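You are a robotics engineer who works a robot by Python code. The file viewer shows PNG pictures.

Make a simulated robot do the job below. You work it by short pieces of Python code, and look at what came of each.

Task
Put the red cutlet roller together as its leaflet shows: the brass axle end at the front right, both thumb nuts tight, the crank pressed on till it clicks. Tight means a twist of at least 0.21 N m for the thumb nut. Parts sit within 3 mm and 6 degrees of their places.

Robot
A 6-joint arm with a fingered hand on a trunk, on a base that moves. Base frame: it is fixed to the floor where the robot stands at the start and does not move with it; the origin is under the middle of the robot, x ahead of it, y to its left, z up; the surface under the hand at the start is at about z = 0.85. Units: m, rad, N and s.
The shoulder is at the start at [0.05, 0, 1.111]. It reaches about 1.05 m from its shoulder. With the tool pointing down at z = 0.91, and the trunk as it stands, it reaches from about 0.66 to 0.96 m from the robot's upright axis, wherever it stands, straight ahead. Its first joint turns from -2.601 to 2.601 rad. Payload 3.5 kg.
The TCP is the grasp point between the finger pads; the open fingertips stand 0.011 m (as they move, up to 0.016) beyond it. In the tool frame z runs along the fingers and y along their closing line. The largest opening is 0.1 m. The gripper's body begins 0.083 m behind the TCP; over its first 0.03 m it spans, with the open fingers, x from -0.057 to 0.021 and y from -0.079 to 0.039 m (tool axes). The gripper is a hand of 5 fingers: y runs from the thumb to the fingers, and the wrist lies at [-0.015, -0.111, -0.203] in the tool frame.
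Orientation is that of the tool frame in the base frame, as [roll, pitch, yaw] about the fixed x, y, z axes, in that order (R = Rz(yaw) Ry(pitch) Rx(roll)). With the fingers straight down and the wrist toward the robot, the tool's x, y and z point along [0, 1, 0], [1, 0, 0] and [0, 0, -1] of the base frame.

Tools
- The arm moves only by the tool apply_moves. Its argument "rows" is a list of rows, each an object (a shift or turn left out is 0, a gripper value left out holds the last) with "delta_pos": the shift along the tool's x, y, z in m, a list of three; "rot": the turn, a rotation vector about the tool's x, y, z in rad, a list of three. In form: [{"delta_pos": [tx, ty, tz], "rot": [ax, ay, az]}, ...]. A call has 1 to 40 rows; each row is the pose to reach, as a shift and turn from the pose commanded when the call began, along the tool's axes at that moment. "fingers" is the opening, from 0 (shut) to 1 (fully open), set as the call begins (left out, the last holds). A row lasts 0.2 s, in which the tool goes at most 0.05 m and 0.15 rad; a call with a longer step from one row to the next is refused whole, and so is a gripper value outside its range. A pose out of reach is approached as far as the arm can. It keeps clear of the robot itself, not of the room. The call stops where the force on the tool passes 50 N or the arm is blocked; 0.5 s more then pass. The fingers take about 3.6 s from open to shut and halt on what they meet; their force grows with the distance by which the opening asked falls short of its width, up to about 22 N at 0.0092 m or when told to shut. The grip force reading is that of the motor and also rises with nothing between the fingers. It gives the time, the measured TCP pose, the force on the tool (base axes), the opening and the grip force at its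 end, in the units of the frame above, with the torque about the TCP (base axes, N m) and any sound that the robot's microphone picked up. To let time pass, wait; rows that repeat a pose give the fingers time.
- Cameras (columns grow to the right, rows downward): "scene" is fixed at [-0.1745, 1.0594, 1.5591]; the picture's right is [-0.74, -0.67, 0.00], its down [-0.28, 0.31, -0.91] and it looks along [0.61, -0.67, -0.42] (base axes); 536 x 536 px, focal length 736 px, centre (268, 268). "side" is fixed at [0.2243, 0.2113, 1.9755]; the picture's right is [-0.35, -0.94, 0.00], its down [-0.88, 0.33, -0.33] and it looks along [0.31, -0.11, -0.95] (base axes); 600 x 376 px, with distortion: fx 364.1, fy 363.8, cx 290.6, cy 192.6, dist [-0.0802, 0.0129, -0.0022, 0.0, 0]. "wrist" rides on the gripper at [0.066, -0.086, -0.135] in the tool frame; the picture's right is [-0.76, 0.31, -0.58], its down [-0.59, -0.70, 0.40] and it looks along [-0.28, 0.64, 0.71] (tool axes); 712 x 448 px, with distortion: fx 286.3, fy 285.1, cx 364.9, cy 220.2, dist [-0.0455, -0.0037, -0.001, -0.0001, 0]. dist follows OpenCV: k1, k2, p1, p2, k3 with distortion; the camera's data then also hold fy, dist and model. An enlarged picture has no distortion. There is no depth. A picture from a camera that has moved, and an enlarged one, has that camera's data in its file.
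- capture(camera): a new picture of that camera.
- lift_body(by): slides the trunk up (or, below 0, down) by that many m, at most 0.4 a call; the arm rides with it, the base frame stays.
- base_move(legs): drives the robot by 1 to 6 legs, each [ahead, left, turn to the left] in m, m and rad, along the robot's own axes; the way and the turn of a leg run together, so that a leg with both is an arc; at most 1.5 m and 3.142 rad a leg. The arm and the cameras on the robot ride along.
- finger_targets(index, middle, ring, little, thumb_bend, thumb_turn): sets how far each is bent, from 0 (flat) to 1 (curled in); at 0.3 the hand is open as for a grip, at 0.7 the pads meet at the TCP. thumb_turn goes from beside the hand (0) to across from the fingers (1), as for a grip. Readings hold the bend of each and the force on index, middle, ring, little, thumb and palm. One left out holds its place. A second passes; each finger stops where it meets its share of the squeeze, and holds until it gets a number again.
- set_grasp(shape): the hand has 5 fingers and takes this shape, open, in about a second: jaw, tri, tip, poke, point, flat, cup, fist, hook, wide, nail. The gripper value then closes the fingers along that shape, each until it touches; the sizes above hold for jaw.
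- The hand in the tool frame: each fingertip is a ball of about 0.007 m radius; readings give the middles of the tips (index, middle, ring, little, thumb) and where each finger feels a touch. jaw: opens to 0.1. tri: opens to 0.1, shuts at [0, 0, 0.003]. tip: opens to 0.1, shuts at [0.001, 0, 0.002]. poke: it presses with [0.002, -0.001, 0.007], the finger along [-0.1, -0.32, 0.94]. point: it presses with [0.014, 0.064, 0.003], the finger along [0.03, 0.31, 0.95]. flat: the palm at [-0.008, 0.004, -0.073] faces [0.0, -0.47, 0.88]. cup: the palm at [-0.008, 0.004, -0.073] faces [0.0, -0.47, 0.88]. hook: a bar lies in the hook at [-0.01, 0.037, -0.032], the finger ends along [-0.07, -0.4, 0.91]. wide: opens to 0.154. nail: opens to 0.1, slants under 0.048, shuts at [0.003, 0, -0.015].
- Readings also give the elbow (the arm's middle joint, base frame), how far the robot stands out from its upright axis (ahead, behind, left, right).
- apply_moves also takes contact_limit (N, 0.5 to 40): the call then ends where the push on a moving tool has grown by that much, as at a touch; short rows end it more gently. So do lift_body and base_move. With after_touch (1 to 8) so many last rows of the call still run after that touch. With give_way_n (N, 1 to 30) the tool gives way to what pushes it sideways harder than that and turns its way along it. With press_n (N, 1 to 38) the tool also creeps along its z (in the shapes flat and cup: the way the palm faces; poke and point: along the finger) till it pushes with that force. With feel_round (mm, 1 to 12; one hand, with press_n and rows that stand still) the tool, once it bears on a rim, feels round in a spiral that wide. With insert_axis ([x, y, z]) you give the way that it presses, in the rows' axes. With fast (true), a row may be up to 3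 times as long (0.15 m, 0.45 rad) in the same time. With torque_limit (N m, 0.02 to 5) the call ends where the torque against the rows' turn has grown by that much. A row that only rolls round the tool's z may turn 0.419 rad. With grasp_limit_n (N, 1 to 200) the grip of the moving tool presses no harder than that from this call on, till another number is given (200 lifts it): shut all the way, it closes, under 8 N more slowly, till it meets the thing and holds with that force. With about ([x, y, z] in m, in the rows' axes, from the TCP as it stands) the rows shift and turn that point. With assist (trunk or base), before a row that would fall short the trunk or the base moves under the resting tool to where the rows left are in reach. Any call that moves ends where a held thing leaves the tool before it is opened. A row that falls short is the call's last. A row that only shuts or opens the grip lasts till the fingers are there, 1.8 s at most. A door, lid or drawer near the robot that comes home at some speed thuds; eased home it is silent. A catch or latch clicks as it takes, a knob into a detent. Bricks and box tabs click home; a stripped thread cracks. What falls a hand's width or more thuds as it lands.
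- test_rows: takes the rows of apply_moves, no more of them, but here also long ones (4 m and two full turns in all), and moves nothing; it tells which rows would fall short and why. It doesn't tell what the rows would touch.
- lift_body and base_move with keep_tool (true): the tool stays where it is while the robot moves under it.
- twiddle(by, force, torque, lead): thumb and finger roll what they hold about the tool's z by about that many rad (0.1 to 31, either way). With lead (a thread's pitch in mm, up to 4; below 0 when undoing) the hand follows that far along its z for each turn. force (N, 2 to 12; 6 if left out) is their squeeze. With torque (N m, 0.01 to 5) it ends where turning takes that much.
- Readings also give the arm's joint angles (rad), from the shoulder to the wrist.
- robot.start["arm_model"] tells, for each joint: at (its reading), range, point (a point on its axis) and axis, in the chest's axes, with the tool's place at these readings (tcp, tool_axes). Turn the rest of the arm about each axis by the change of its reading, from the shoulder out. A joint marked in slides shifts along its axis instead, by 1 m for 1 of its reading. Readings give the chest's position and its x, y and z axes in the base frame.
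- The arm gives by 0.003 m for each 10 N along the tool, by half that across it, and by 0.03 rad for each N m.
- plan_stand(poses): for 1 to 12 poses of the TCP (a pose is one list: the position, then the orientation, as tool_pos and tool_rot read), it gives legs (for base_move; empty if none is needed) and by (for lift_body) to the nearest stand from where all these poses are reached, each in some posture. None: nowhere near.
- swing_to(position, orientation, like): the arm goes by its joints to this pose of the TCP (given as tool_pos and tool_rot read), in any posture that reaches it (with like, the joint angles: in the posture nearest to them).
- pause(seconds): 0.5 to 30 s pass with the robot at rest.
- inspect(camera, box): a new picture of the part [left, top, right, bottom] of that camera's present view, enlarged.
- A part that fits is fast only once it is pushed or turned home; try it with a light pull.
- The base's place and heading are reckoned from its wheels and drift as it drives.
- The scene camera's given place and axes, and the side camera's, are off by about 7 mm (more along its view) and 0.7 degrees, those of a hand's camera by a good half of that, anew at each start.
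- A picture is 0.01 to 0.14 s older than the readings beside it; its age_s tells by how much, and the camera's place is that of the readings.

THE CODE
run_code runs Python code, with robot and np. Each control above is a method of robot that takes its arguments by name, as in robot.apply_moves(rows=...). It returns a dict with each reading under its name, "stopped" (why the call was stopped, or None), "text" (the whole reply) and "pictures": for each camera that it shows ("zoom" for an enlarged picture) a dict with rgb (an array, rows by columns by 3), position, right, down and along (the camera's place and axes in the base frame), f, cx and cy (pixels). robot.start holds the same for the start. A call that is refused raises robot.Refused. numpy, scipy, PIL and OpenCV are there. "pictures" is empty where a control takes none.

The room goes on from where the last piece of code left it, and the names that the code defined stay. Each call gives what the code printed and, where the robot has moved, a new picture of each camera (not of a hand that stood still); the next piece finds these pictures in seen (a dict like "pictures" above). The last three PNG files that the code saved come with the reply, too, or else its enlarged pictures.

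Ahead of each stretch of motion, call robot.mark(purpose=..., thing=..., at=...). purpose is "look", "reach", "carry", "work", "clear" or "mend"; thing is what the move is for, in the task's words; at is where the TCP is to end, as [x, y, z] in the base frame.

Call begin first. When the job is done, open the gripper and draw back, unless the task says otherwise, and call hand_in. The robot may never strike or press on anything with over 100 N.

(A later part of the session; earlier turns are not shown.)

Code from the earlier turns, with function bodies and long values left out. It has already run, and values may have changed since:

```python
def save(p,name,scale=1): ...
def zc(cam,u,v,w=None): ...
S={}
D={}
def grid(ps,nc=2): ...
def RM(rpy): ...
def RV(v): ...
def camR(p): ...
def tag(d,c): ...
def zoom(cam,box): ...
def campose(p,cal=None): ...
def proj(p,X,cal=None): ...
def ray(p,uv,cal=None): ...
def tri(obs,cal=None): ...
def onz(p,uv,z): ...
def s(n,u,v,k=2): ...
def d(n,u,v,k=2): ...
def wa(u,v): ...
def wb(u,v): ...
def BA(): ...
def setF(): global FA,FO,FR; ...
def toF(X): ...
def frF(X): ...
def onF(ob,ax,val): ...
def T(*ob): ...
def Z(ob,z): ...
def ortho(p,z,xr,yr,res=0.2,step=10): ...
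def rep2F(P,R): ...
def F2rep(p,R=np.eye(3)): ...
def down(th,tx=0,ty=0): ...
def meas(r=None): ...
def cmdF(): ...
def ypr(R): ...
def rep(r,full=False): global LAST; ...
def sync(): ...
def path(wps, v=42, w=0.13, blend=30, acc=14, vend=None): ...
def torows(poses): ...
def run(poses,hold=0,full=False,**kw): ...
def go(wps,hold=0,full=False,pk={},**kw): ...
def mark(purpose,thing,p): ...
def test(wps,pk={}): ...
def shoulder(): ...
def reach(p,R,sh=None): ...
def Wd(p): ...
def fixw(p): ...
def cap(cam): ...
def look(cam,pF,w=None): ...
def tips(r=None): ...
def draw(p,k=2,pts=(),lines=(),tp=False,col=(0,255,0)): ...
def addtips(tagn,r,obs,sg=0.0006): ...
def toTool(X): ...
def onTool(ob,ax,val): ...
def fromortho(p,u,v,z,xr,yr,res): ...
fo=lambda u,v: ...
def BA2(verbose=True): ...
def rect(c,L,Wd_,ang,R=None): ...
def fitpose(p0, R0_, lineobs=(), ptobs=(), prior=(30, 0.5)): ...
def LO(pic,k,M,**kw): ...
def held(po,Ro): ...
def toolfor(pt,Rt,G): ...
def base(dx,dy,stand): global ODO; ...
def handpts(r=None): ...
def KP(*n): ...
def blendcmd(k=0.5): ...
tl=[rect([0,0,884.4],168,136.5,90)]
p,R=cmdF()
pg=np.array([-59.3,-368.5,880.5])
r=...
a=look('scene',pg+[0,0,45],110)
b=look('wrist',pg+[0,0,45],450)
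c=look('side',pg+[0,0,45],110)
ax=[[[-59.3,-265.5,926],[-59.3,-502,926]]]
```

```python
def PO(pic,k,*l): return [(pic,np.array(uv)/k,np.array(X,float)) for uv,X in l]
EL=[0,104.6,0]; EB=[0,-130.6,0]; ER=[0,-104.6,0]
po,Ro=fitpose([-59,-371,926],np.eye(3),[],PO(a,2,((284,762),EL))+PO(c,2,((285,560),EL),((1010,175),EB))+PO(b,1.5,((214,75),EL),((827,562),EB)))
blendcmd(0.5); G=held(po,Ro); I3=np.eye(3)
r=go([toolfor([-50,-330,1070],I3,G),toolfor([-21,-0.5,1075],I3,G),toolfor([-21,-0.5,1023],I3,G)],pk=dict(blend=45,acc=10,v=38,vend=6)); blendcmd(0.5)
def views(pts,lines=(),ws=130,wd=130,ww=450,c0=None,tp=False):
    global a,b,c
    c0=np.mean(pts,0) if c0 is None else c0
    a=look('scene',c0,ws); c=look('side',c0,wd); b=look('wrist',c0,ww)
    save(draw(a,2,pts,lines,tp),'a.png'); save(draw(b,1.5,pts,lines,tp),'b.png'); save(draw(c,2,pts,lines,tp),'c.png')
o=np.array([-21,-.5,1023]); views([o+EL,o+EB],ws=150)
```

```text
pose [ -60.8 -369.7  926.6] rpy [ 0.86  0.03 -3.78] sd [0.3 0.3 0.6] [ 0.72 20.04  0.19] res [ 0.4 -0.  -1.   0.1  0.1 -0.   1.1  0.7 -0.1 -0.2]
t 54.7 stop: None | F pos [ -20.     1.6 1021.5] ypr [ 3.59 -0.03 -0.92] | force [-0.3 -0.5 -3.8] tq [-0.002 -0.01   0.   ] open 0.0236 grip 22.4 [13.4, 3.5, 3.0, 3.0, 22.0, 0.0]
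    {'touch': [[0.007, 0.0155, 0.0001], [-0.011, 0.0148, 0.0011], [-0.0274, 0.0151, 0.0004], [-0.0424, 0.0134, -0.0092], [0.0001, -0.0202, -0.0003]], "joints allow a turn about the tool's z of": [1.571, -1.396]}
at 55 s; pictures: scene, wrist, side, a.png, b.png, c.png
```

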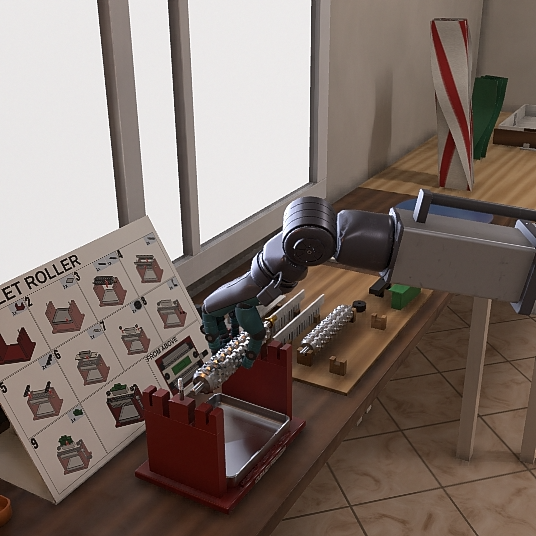

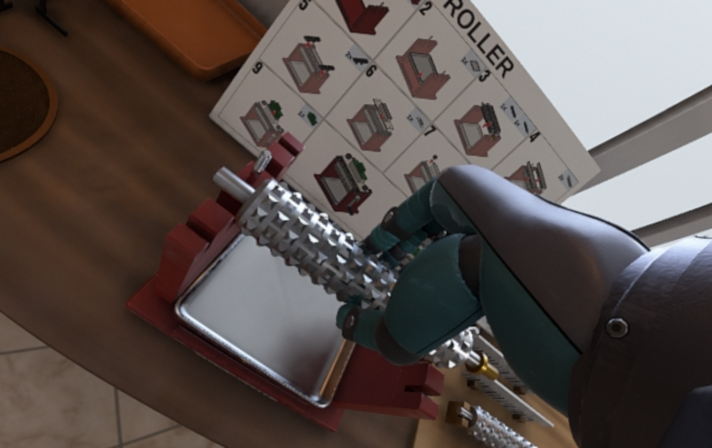

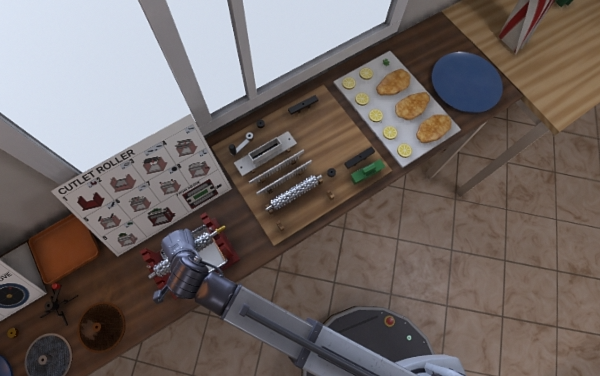

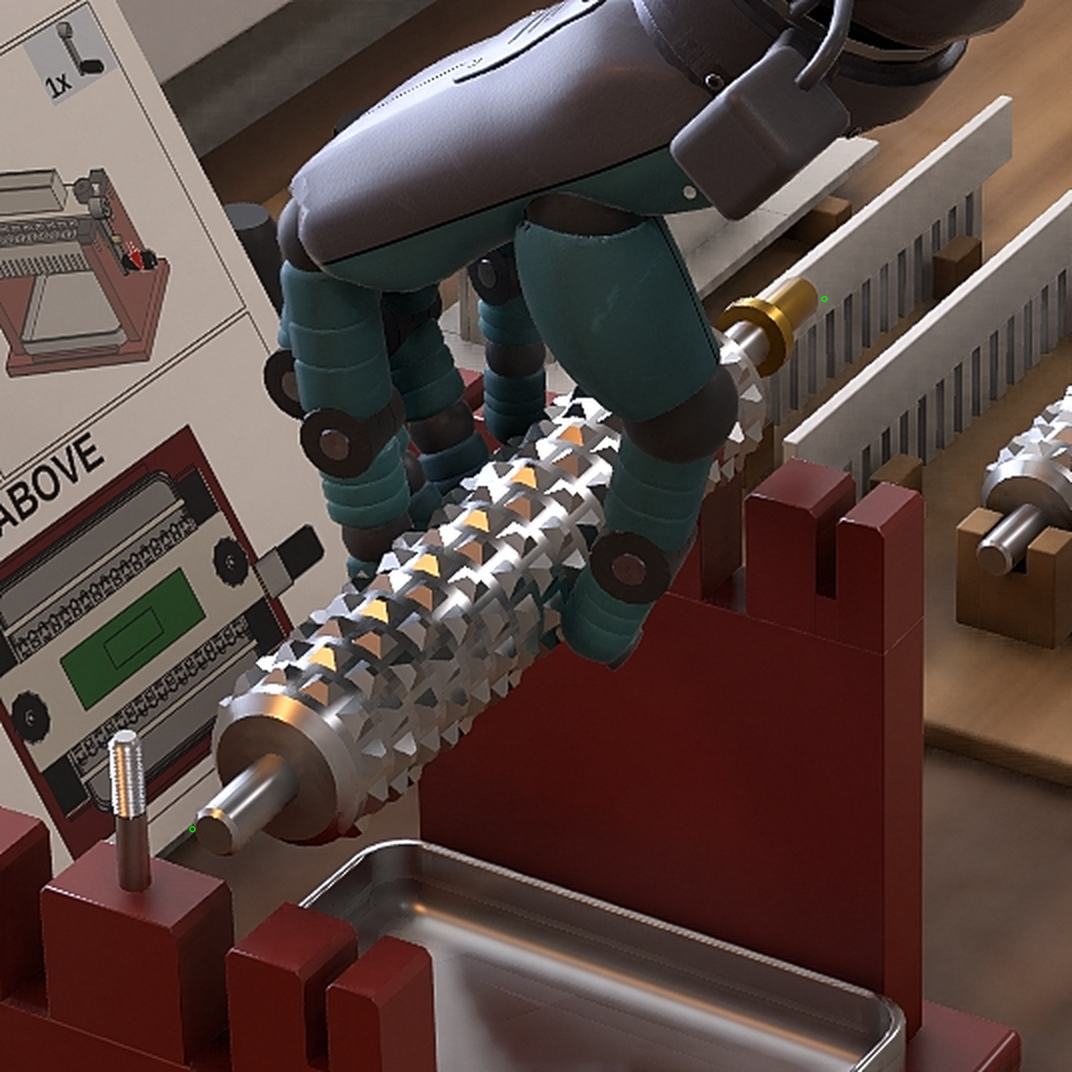

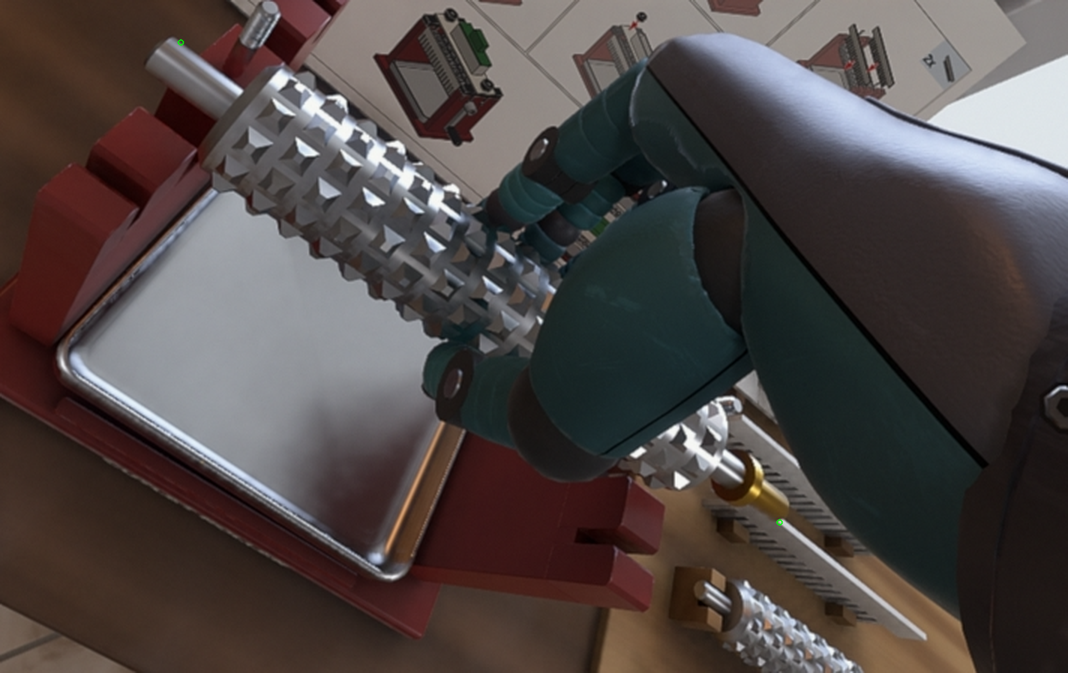

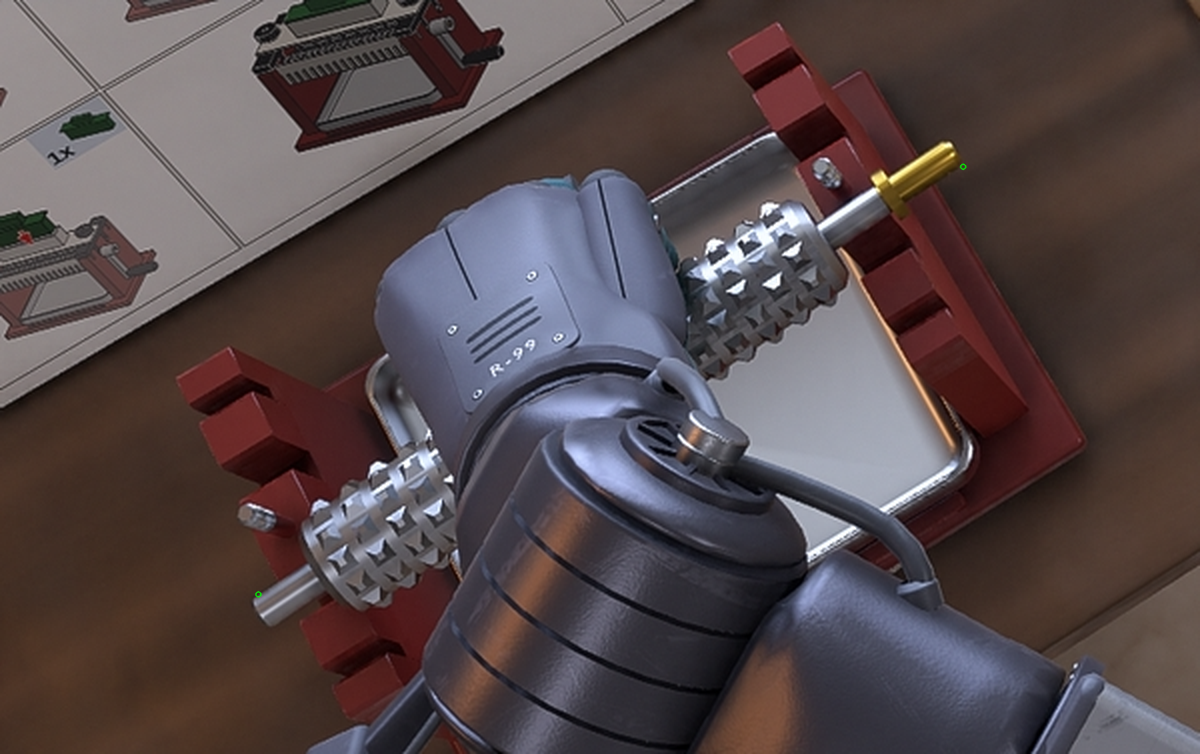

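```python
po,Ro=fitpose(o,I3,[],PO(a,2,((214,834),EL),((801,291),EB))+PO(c,2,((262,613),EL),((951,152),EB))+PO(b,1.5,((160,52),EL),((781,510),EB)))
G=held(po,Ro); o=np.array([-21,-.6,1005.5])
r=go([toolfor(o+[0,0,12],I3,G),toolfor(o,I3,G)],pk=dict(acc=5,v=10,w=.03,blend=4,vend=4)); blendcmd(0.3)
views([o+EL,o+EB],ws=140)
```

```text
pose [ -21.8    0.5 1024.2] rpy [ 0.01 -0.    2.64] sd [0.2 0.2 0.3] [ 0.48 20.05  0.09] res [ 0.3  0.1 -0.2 -0.1  0.2 -0.4 -0.1  0.8  0.5 -0.3  0.1 -0.9]
t 55.9 stop: None | F pos [ -20.    -0.4 1003.3] ypr [ 0.9   0.03 -0.92] | force [ 0.7 -0.2 -4. ] tq [ 0.004  0.02  -0.01 ] open 0.0232 grip 22.4 [13.4, 2.9, 2.9, 2.8, 21.5, 0.1]
    {'touch': [[0.0069, 0.0143, -0.0006], [-0.0115, 0.0142, 0.0006], [-0.0282, 0.0145, 0.0002], [-0.0422, 0.0128, -0.0092], [-0.0001, -0.0201, -0.0002]], "joints allow a turn about the tool's z of": [1.571, -1.571]}
at 56 s; pictures: scene, wrist, side, a.png, b.png, c.png
```

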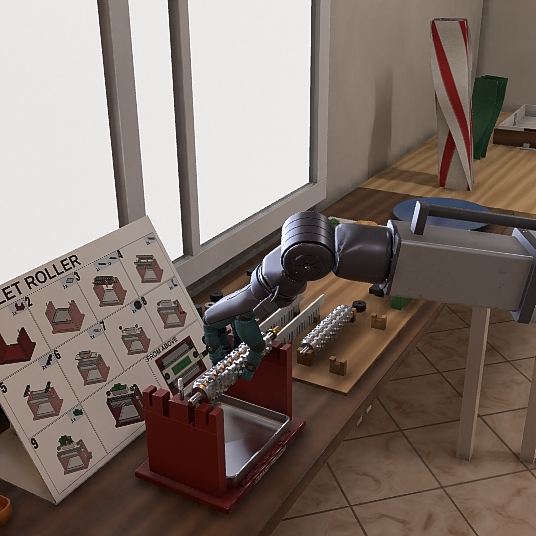

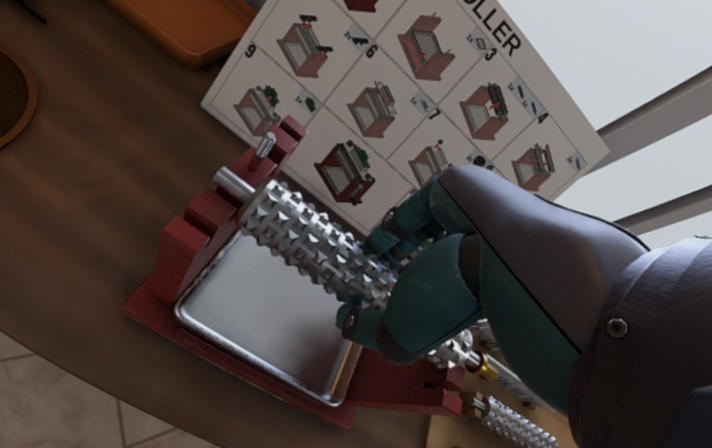

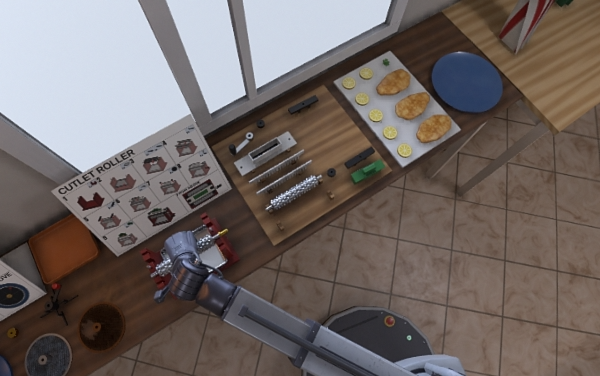

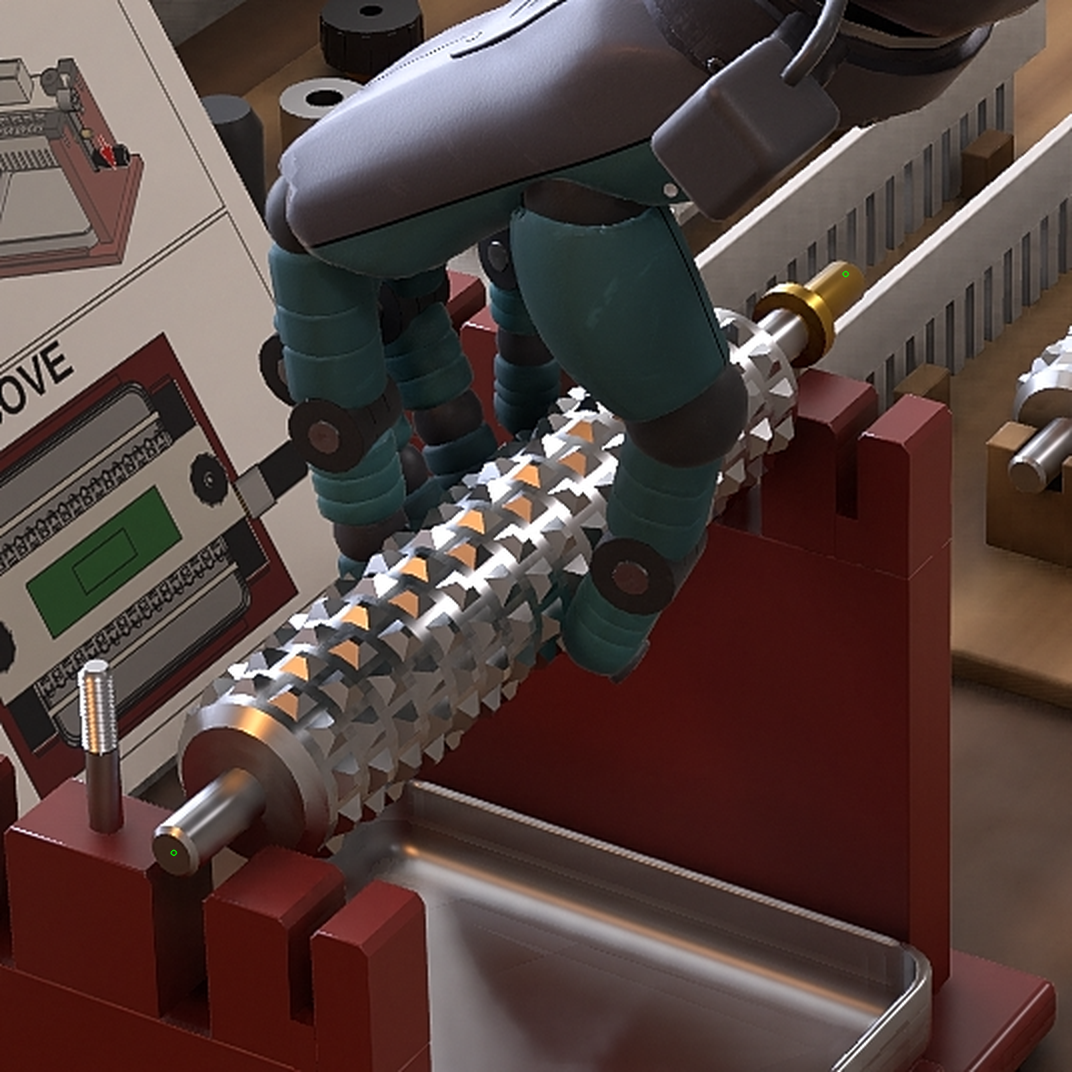

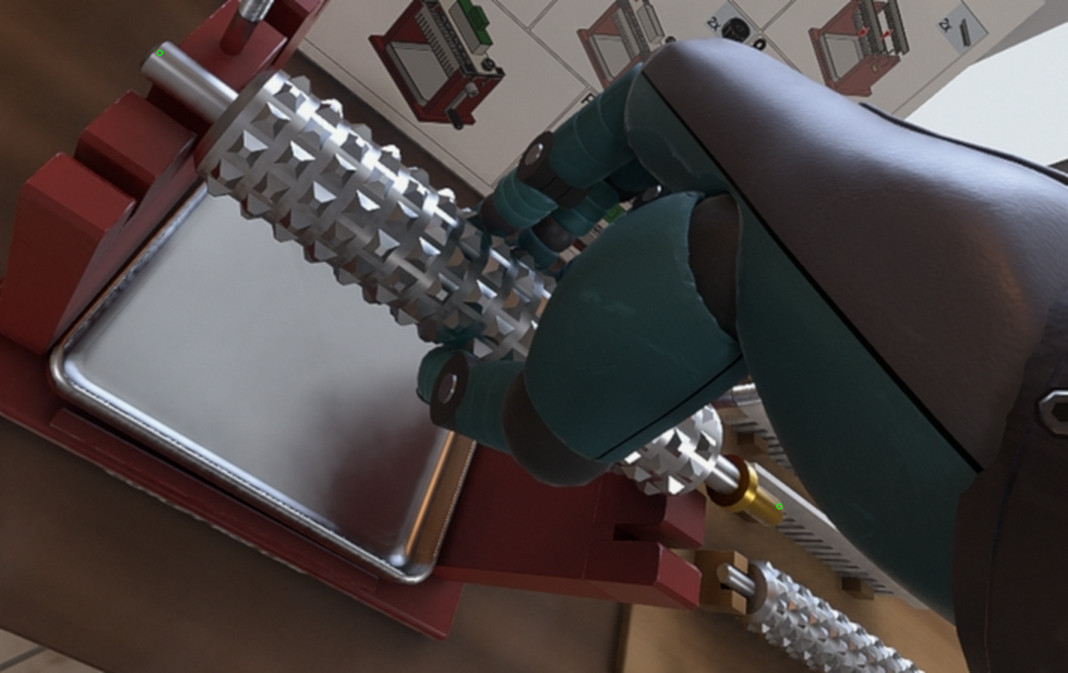

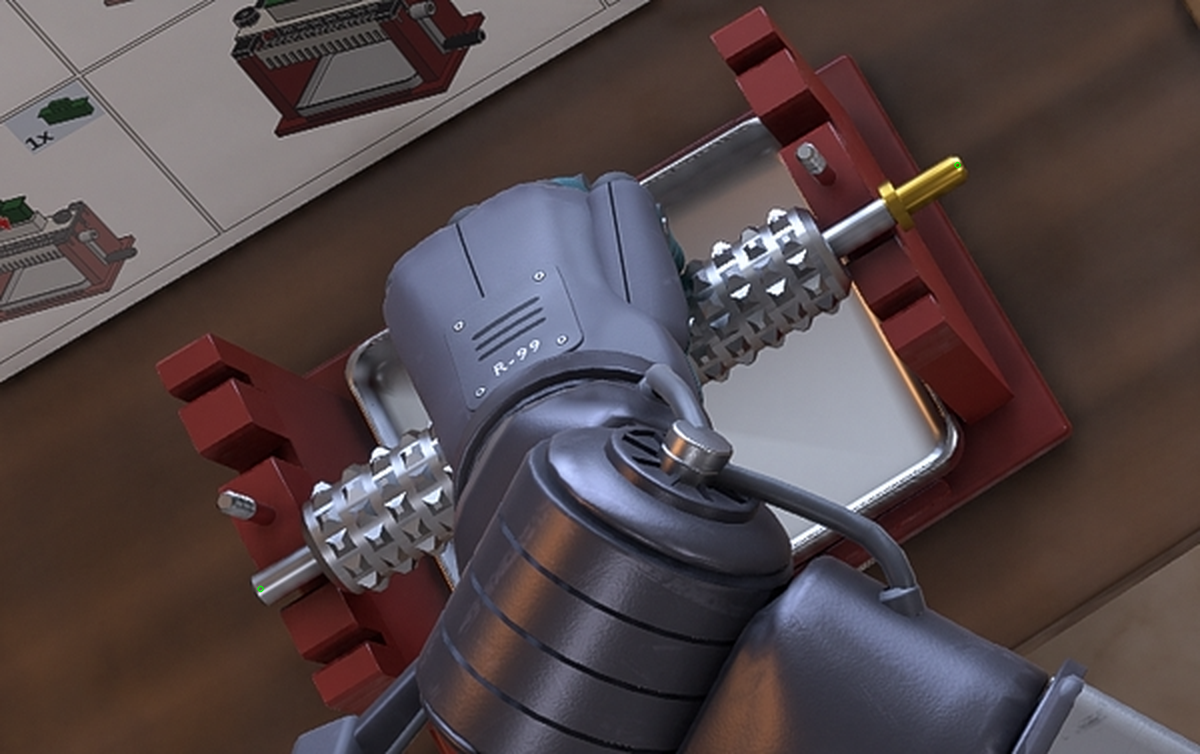

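```python
o=np.array([-21,-.6,973.8]); pt,Rt=toolfor(o,I3,G)
r=go([(pt+[0,0,-2],Rt)],pk=dict(acc=5,v=5),contact_limit=4.5); print('seat at',pt)
views([o+EL,o+EB],ws=140)
```

```text
t 58.1 stop: stopped in row 7: the force on the tool changed by as much as was asked; the commanded pose now lies on the row's line, as far along as the tool got | F pos [-19.    0.9 972.5] ypr [ 0.95  0.03 -0.86] | force [-1.1  0.1 -1.5] tq [-0.041 -0.001  0.02 ] open 0.0232 grip 22.3 [13.3, 2.8, 2.8, 3.2, 21.8, 0.1]
    {'touch': [[0.0066, 0.0155, -0.0005], [-0.0106, 0.0153, 0.0013], [-0.0283, 0.0149, 0.0], [-0.0425, 0.0128, -0.0085], [0.0004, -0.02, 0.0008]], "joints allow a turn about the tool's z of": [1.571, -1.571], 'stopped in row 7': "the force on the tool changed by as much as was asked; the commanded pose now lies on the row's line, as far along as the tool got"}
seat at [-18.8826  -0.2732 971.1909]
at 58 s; pictures: scene, wrist, side, a.png, b.png, c.png
```

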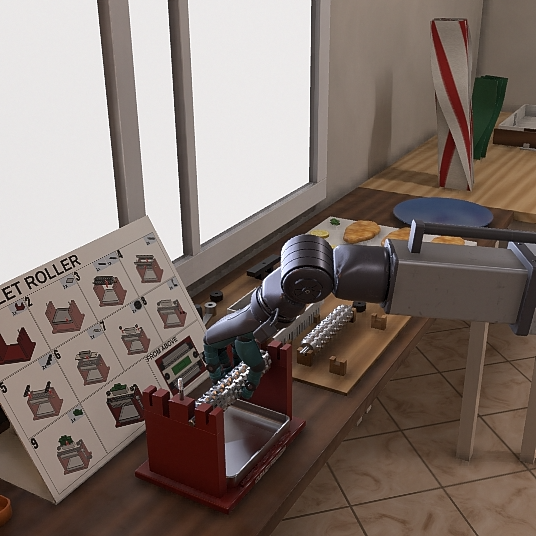

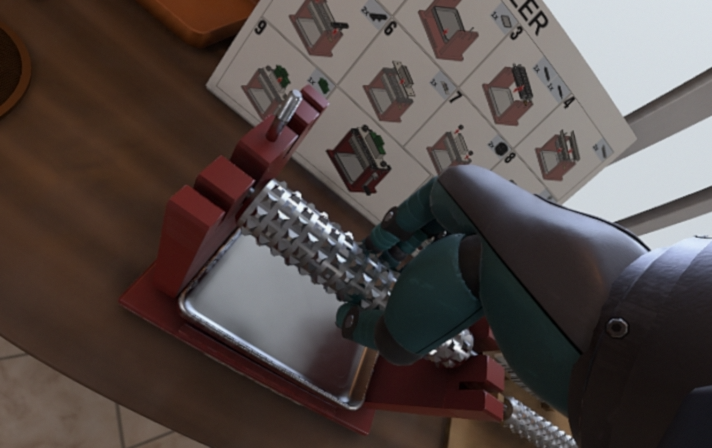

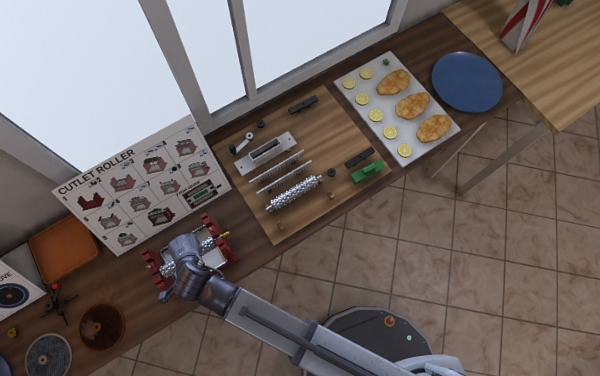

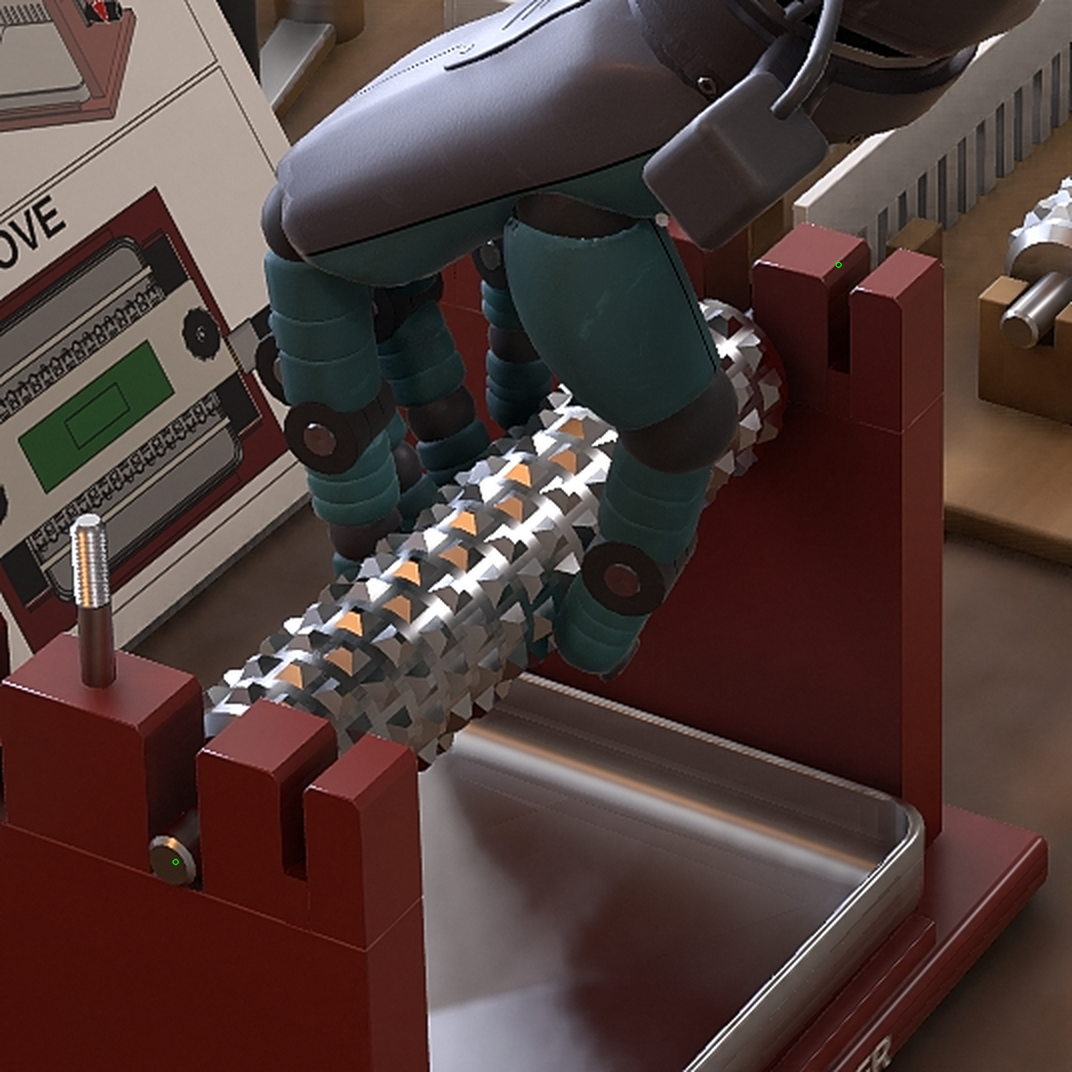

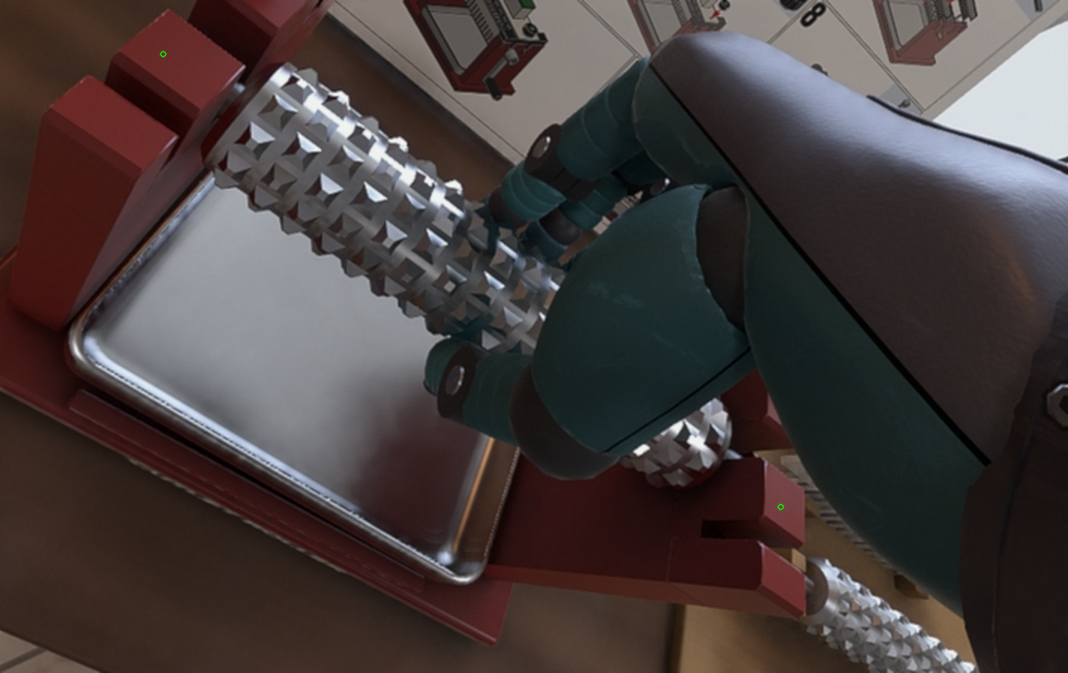

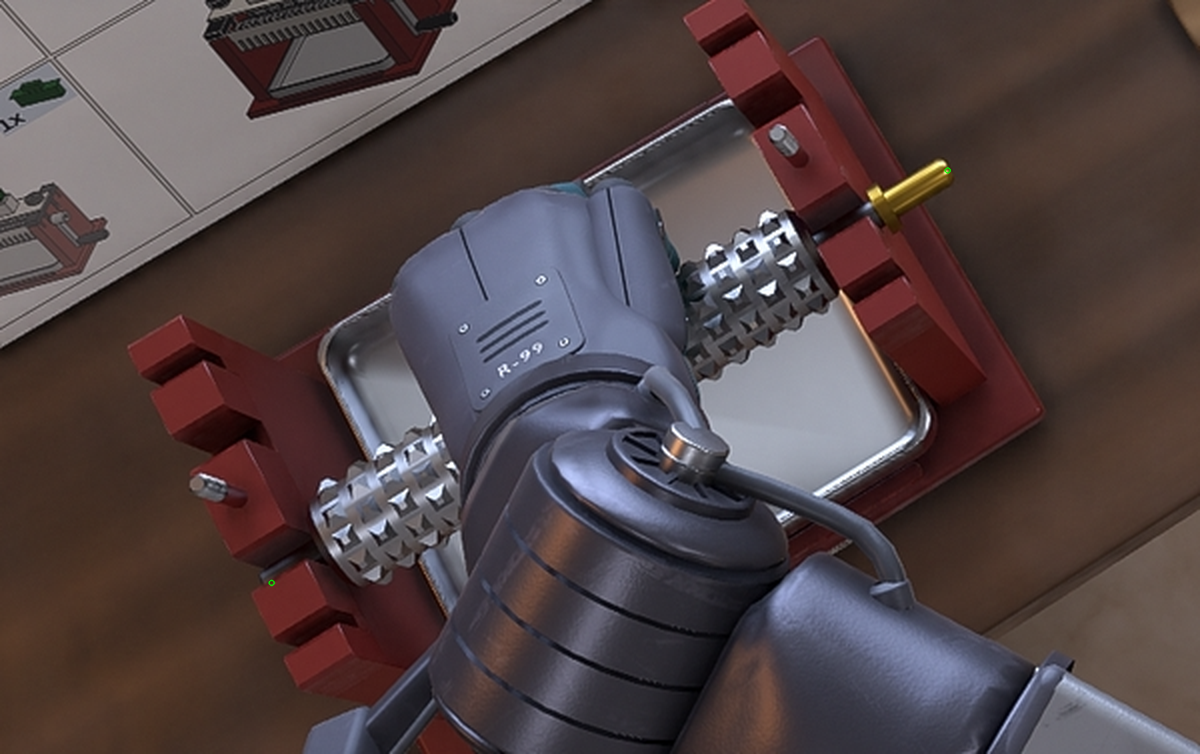

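```python
p,R=cmdF(); mark('clear','roller with the brass axle end',p+[0,0,90])
r=run([(p,R)],fingers=48/154)
assert max(r['finger forces'])<2
pg=np.array([6.8,-368.5,880.5]); mark('reach','plain roller',pg)
r=go([(p+[0,0,98],None),([0,-220,1068],down(0)),(pg+[0,0,100],None),(pg,None)],pk=dict(blend=50,vend=7)); blendcmd(0.5)
assert not r['stopped'] and max(r['finger forces'])<2
r=run([cmdF()],fingers=0)
if r['grasp_force']>8:
    mark('carry','plain roller',[21,2,974])
    r=go([(pg+[0,0,60],None)],pk=dict(acc=8,vend=14))
o=np.array([6,-370.8,941]); views([o+EL,o+ER],ws=110,wd=110)
```

```text
t 59.5 stop: None | F pos [-18.5  -1.  971.3] ypr [ 0.84 -0.03 -0.92] | force [-0.6 -1.1 -0.1] tq [0.022 0.006 0.   ] open 0.0476 grip 0.0 [0.1, 0.1, 0.0, 0.2, 0.1, 0.1]
    {'mean force': [0.06, 0.06, -0.26], "joints allow a turn about the tool's z of": [1.571, -1.571]}
t 63.7 stop: None | F pos [   6.4 -370.   879.1] ypr [ 0.15 -0.32 -0.06] | force [ 0.2 -0.   0.3] tq [ 0.017 -0.014 -0.01 ] open 0.0483 grip 0.1 [0.1, 0.0, 0.0, 0.0, 0.0, 0.0]
    {"joints allow a turn about the tool's z of": [2.269, -2.269]}
t 65.6 stop: None | F pos [   6.8 -369.6  878.6] ypr [ 0.21 -0.32 -0.06] | force [-0.1 -0.1 -0.5] tq [-0.063 -0.007  0.23 ] open 0.0235 grip 21.7 [9.7, 5.1, 3.1, 3.4, 20.3, 0.0]
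    {'mean force': [-0.16, 0.15, 0.02], 'touch': [[0.0049, 0.0135, -0.0015], [-0.0112, 0.0123, 0.0017], [-0.027, 0.0137, -0.0007], [-0.0426, 0.0134, -0.0088], [-0.0003, -0.0212, -0.0004]], "joints allow a turn about the tool's z of": [2.269, -2.269]}
t 66.9 stop: None | F pos [   8.3 -368.2  939.3] ypr [-0.02 -0.26 -0.06] | force [ 0.1 -0.5 -2.4] tq [0.022 0.006 0.02 ] open 0.0246 grip 22.0 [11.5, 5.2, 2.1, 1.3, 19.7, 0.0]
    {'touch': [[0.0058, 0.0149, -0.0017], [-0.011, 0.0137, 0.002], [-0.0264, 0.013, -0.0015], [-0.0425, 0.0115, -0.0082], [0.0013, -0.0206, 0.0]], "joints allow a turn about the tool's z of": [2.094, -1.222]}
at 67 s; pictures: scene, wrist, side, a.png, b.png, c.png
```

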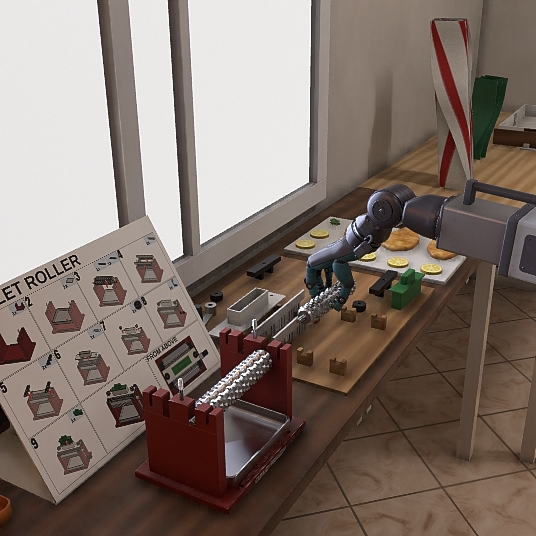

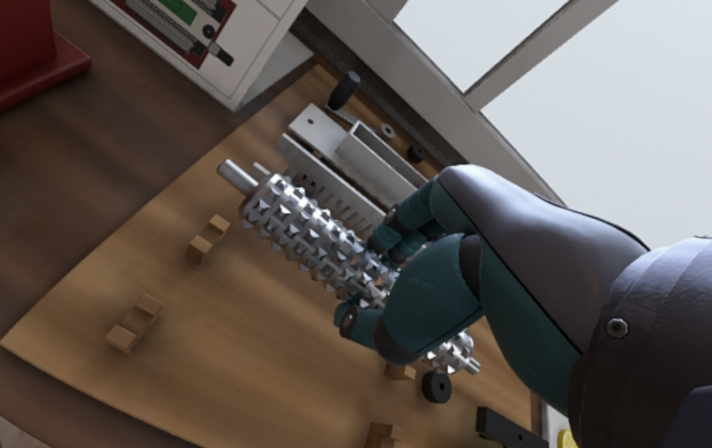

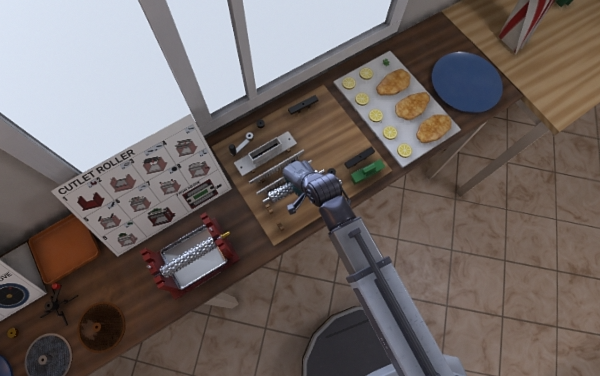

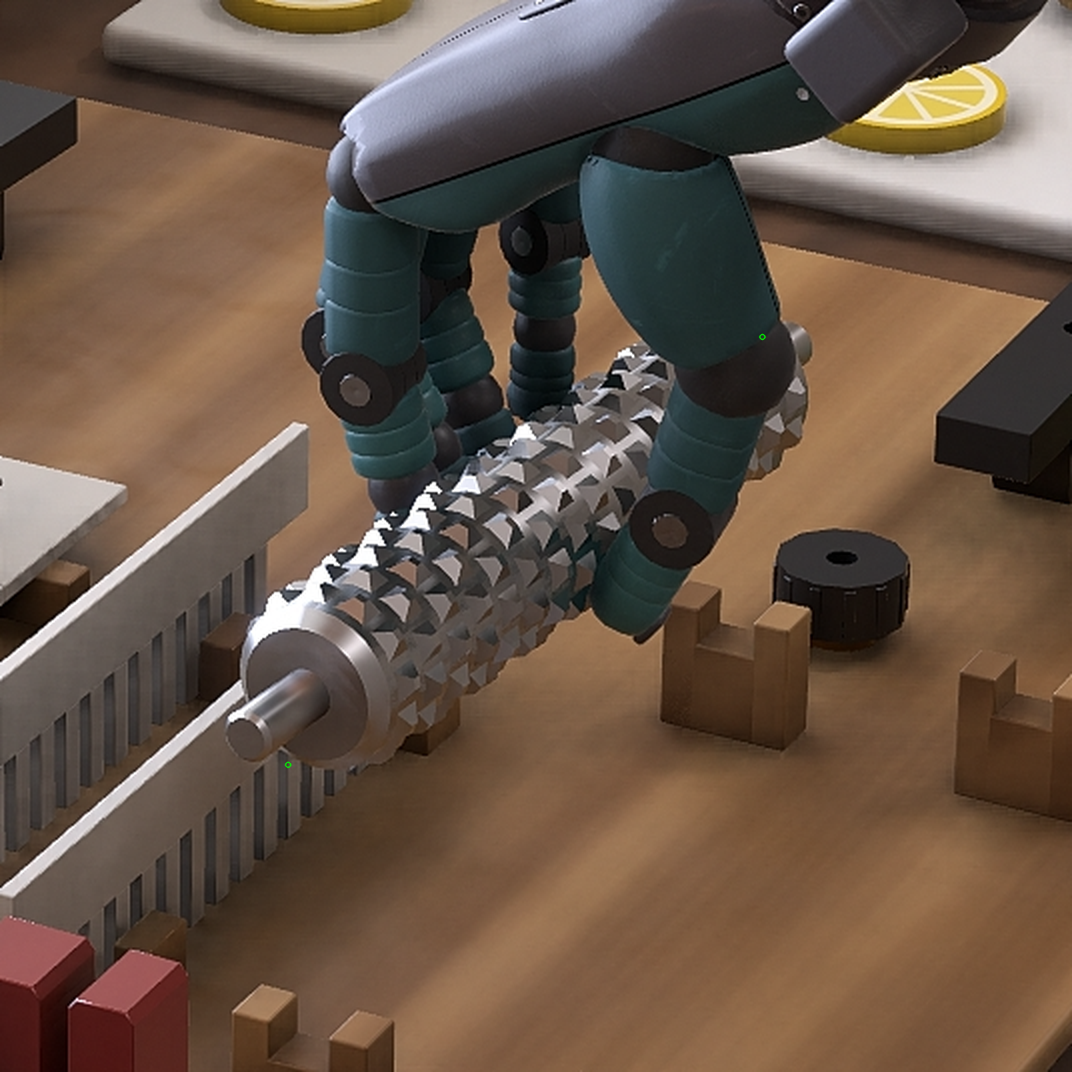

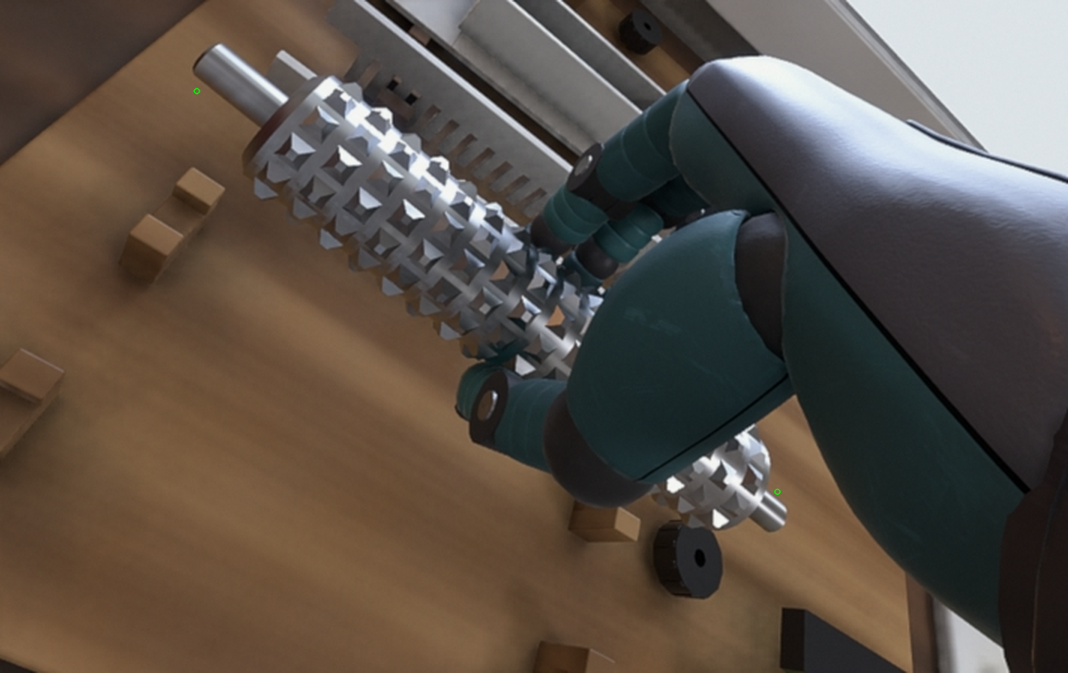

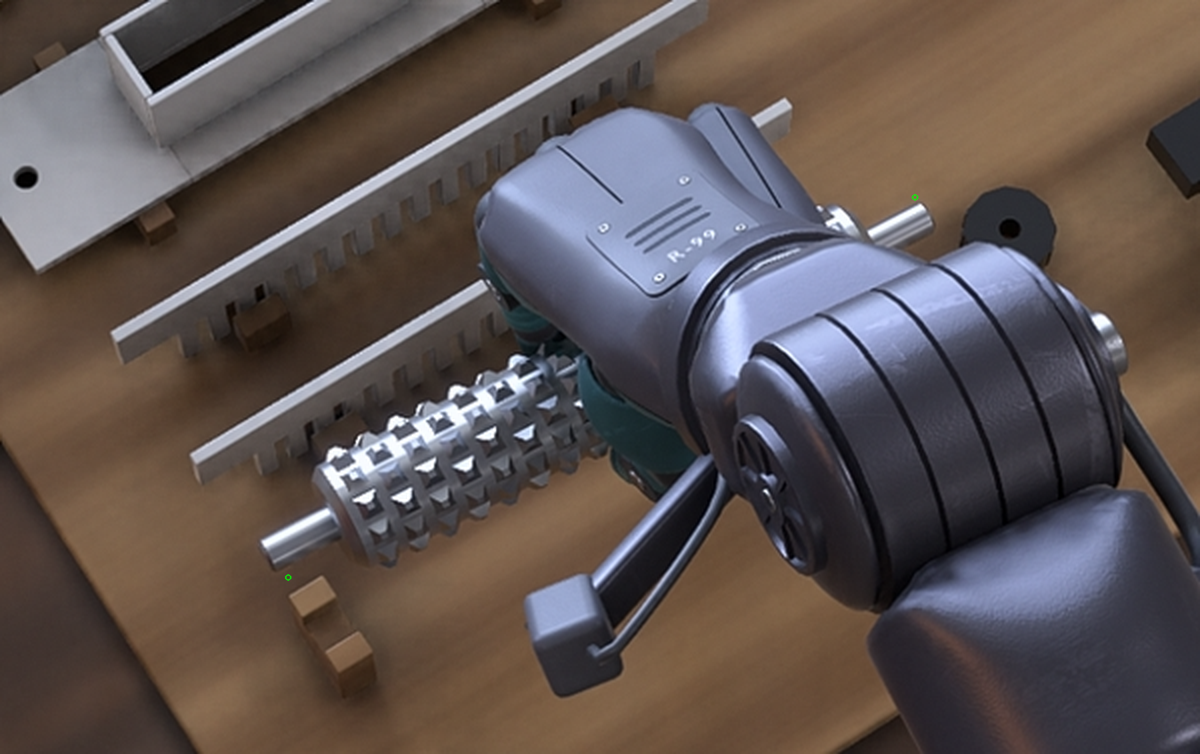

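```python
po,Ro=fitpose(o,I3,[],PO(a,2,((245,738),EL))+PO(c,2,((268,557),EL),((926,214),ER))+PO(b,1.5,((206,59),EL),((778,521),ER)))
blendcmd(0.5); G=held(po,Ro); Ry=RV([0,np.radians(36),0]); o=np.array([21,0,1023])
wp=[toolfor([10,-335,1070],RV([0,np.radians(8),0]),G),toolfor([21,0,1078],Ry,G),toolfor(o,Ry,G)]; pk=dict(blend=45,acc=10,v=38,vend=6)
t=robot.test_rows(rows=torows(path(wp,**pk)))['text']; print(t)
assert t.startswith('every')
r=go(wp,pk=pk); blendcmd(0.5)
views([o+EL,o+ER],ws=150)
```

```text
pose [   5.7 -368.5  946. ] rpy [-0.35 -0.01 -4.18] sd [0.3 0.3 0.7] [ 0.8  20.04  0.16] res [ 1.   0.4 -0.5 -0.9 -0.6  0.9  1.1 -0.2  1.4 -1.4]
every row is in reach
fingertips at the last pose, as now bent (base frame): [[0.523, 0.442, 1.005], [0.526, 0.426, 1.004], [0.533, 0.411, 1.005], [0.542, 0.397, 1.015], [0.491, 0.428, 1.029]]
t 71.6 stop: None | F pos [  19.8   -0.1 1017.8] ypr [ 5.33 35.84  3.35] | force [ 0.4 -0.2 -3.7] tq [-0.02   0.004  0.   ] open 0.0247 grip 22.3 [10.8, 6.0, 3.0, 2.7, 20.1, 0.0]
    {'touch': [[0.0058, 0.0146, -0.0022], [-0.0103, 0.013, 0.0013], [-0.0271, 0.0138, -0.0012], [-0.0418, 0.012, -0.009], [-0.0003, -0.0196, -0.0005]], "joints allow a turn about the tool's z of": [0.524, -1.047]}
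at 72 s; pictures: scene, wrist, side, a.png, b.png, c.png
```

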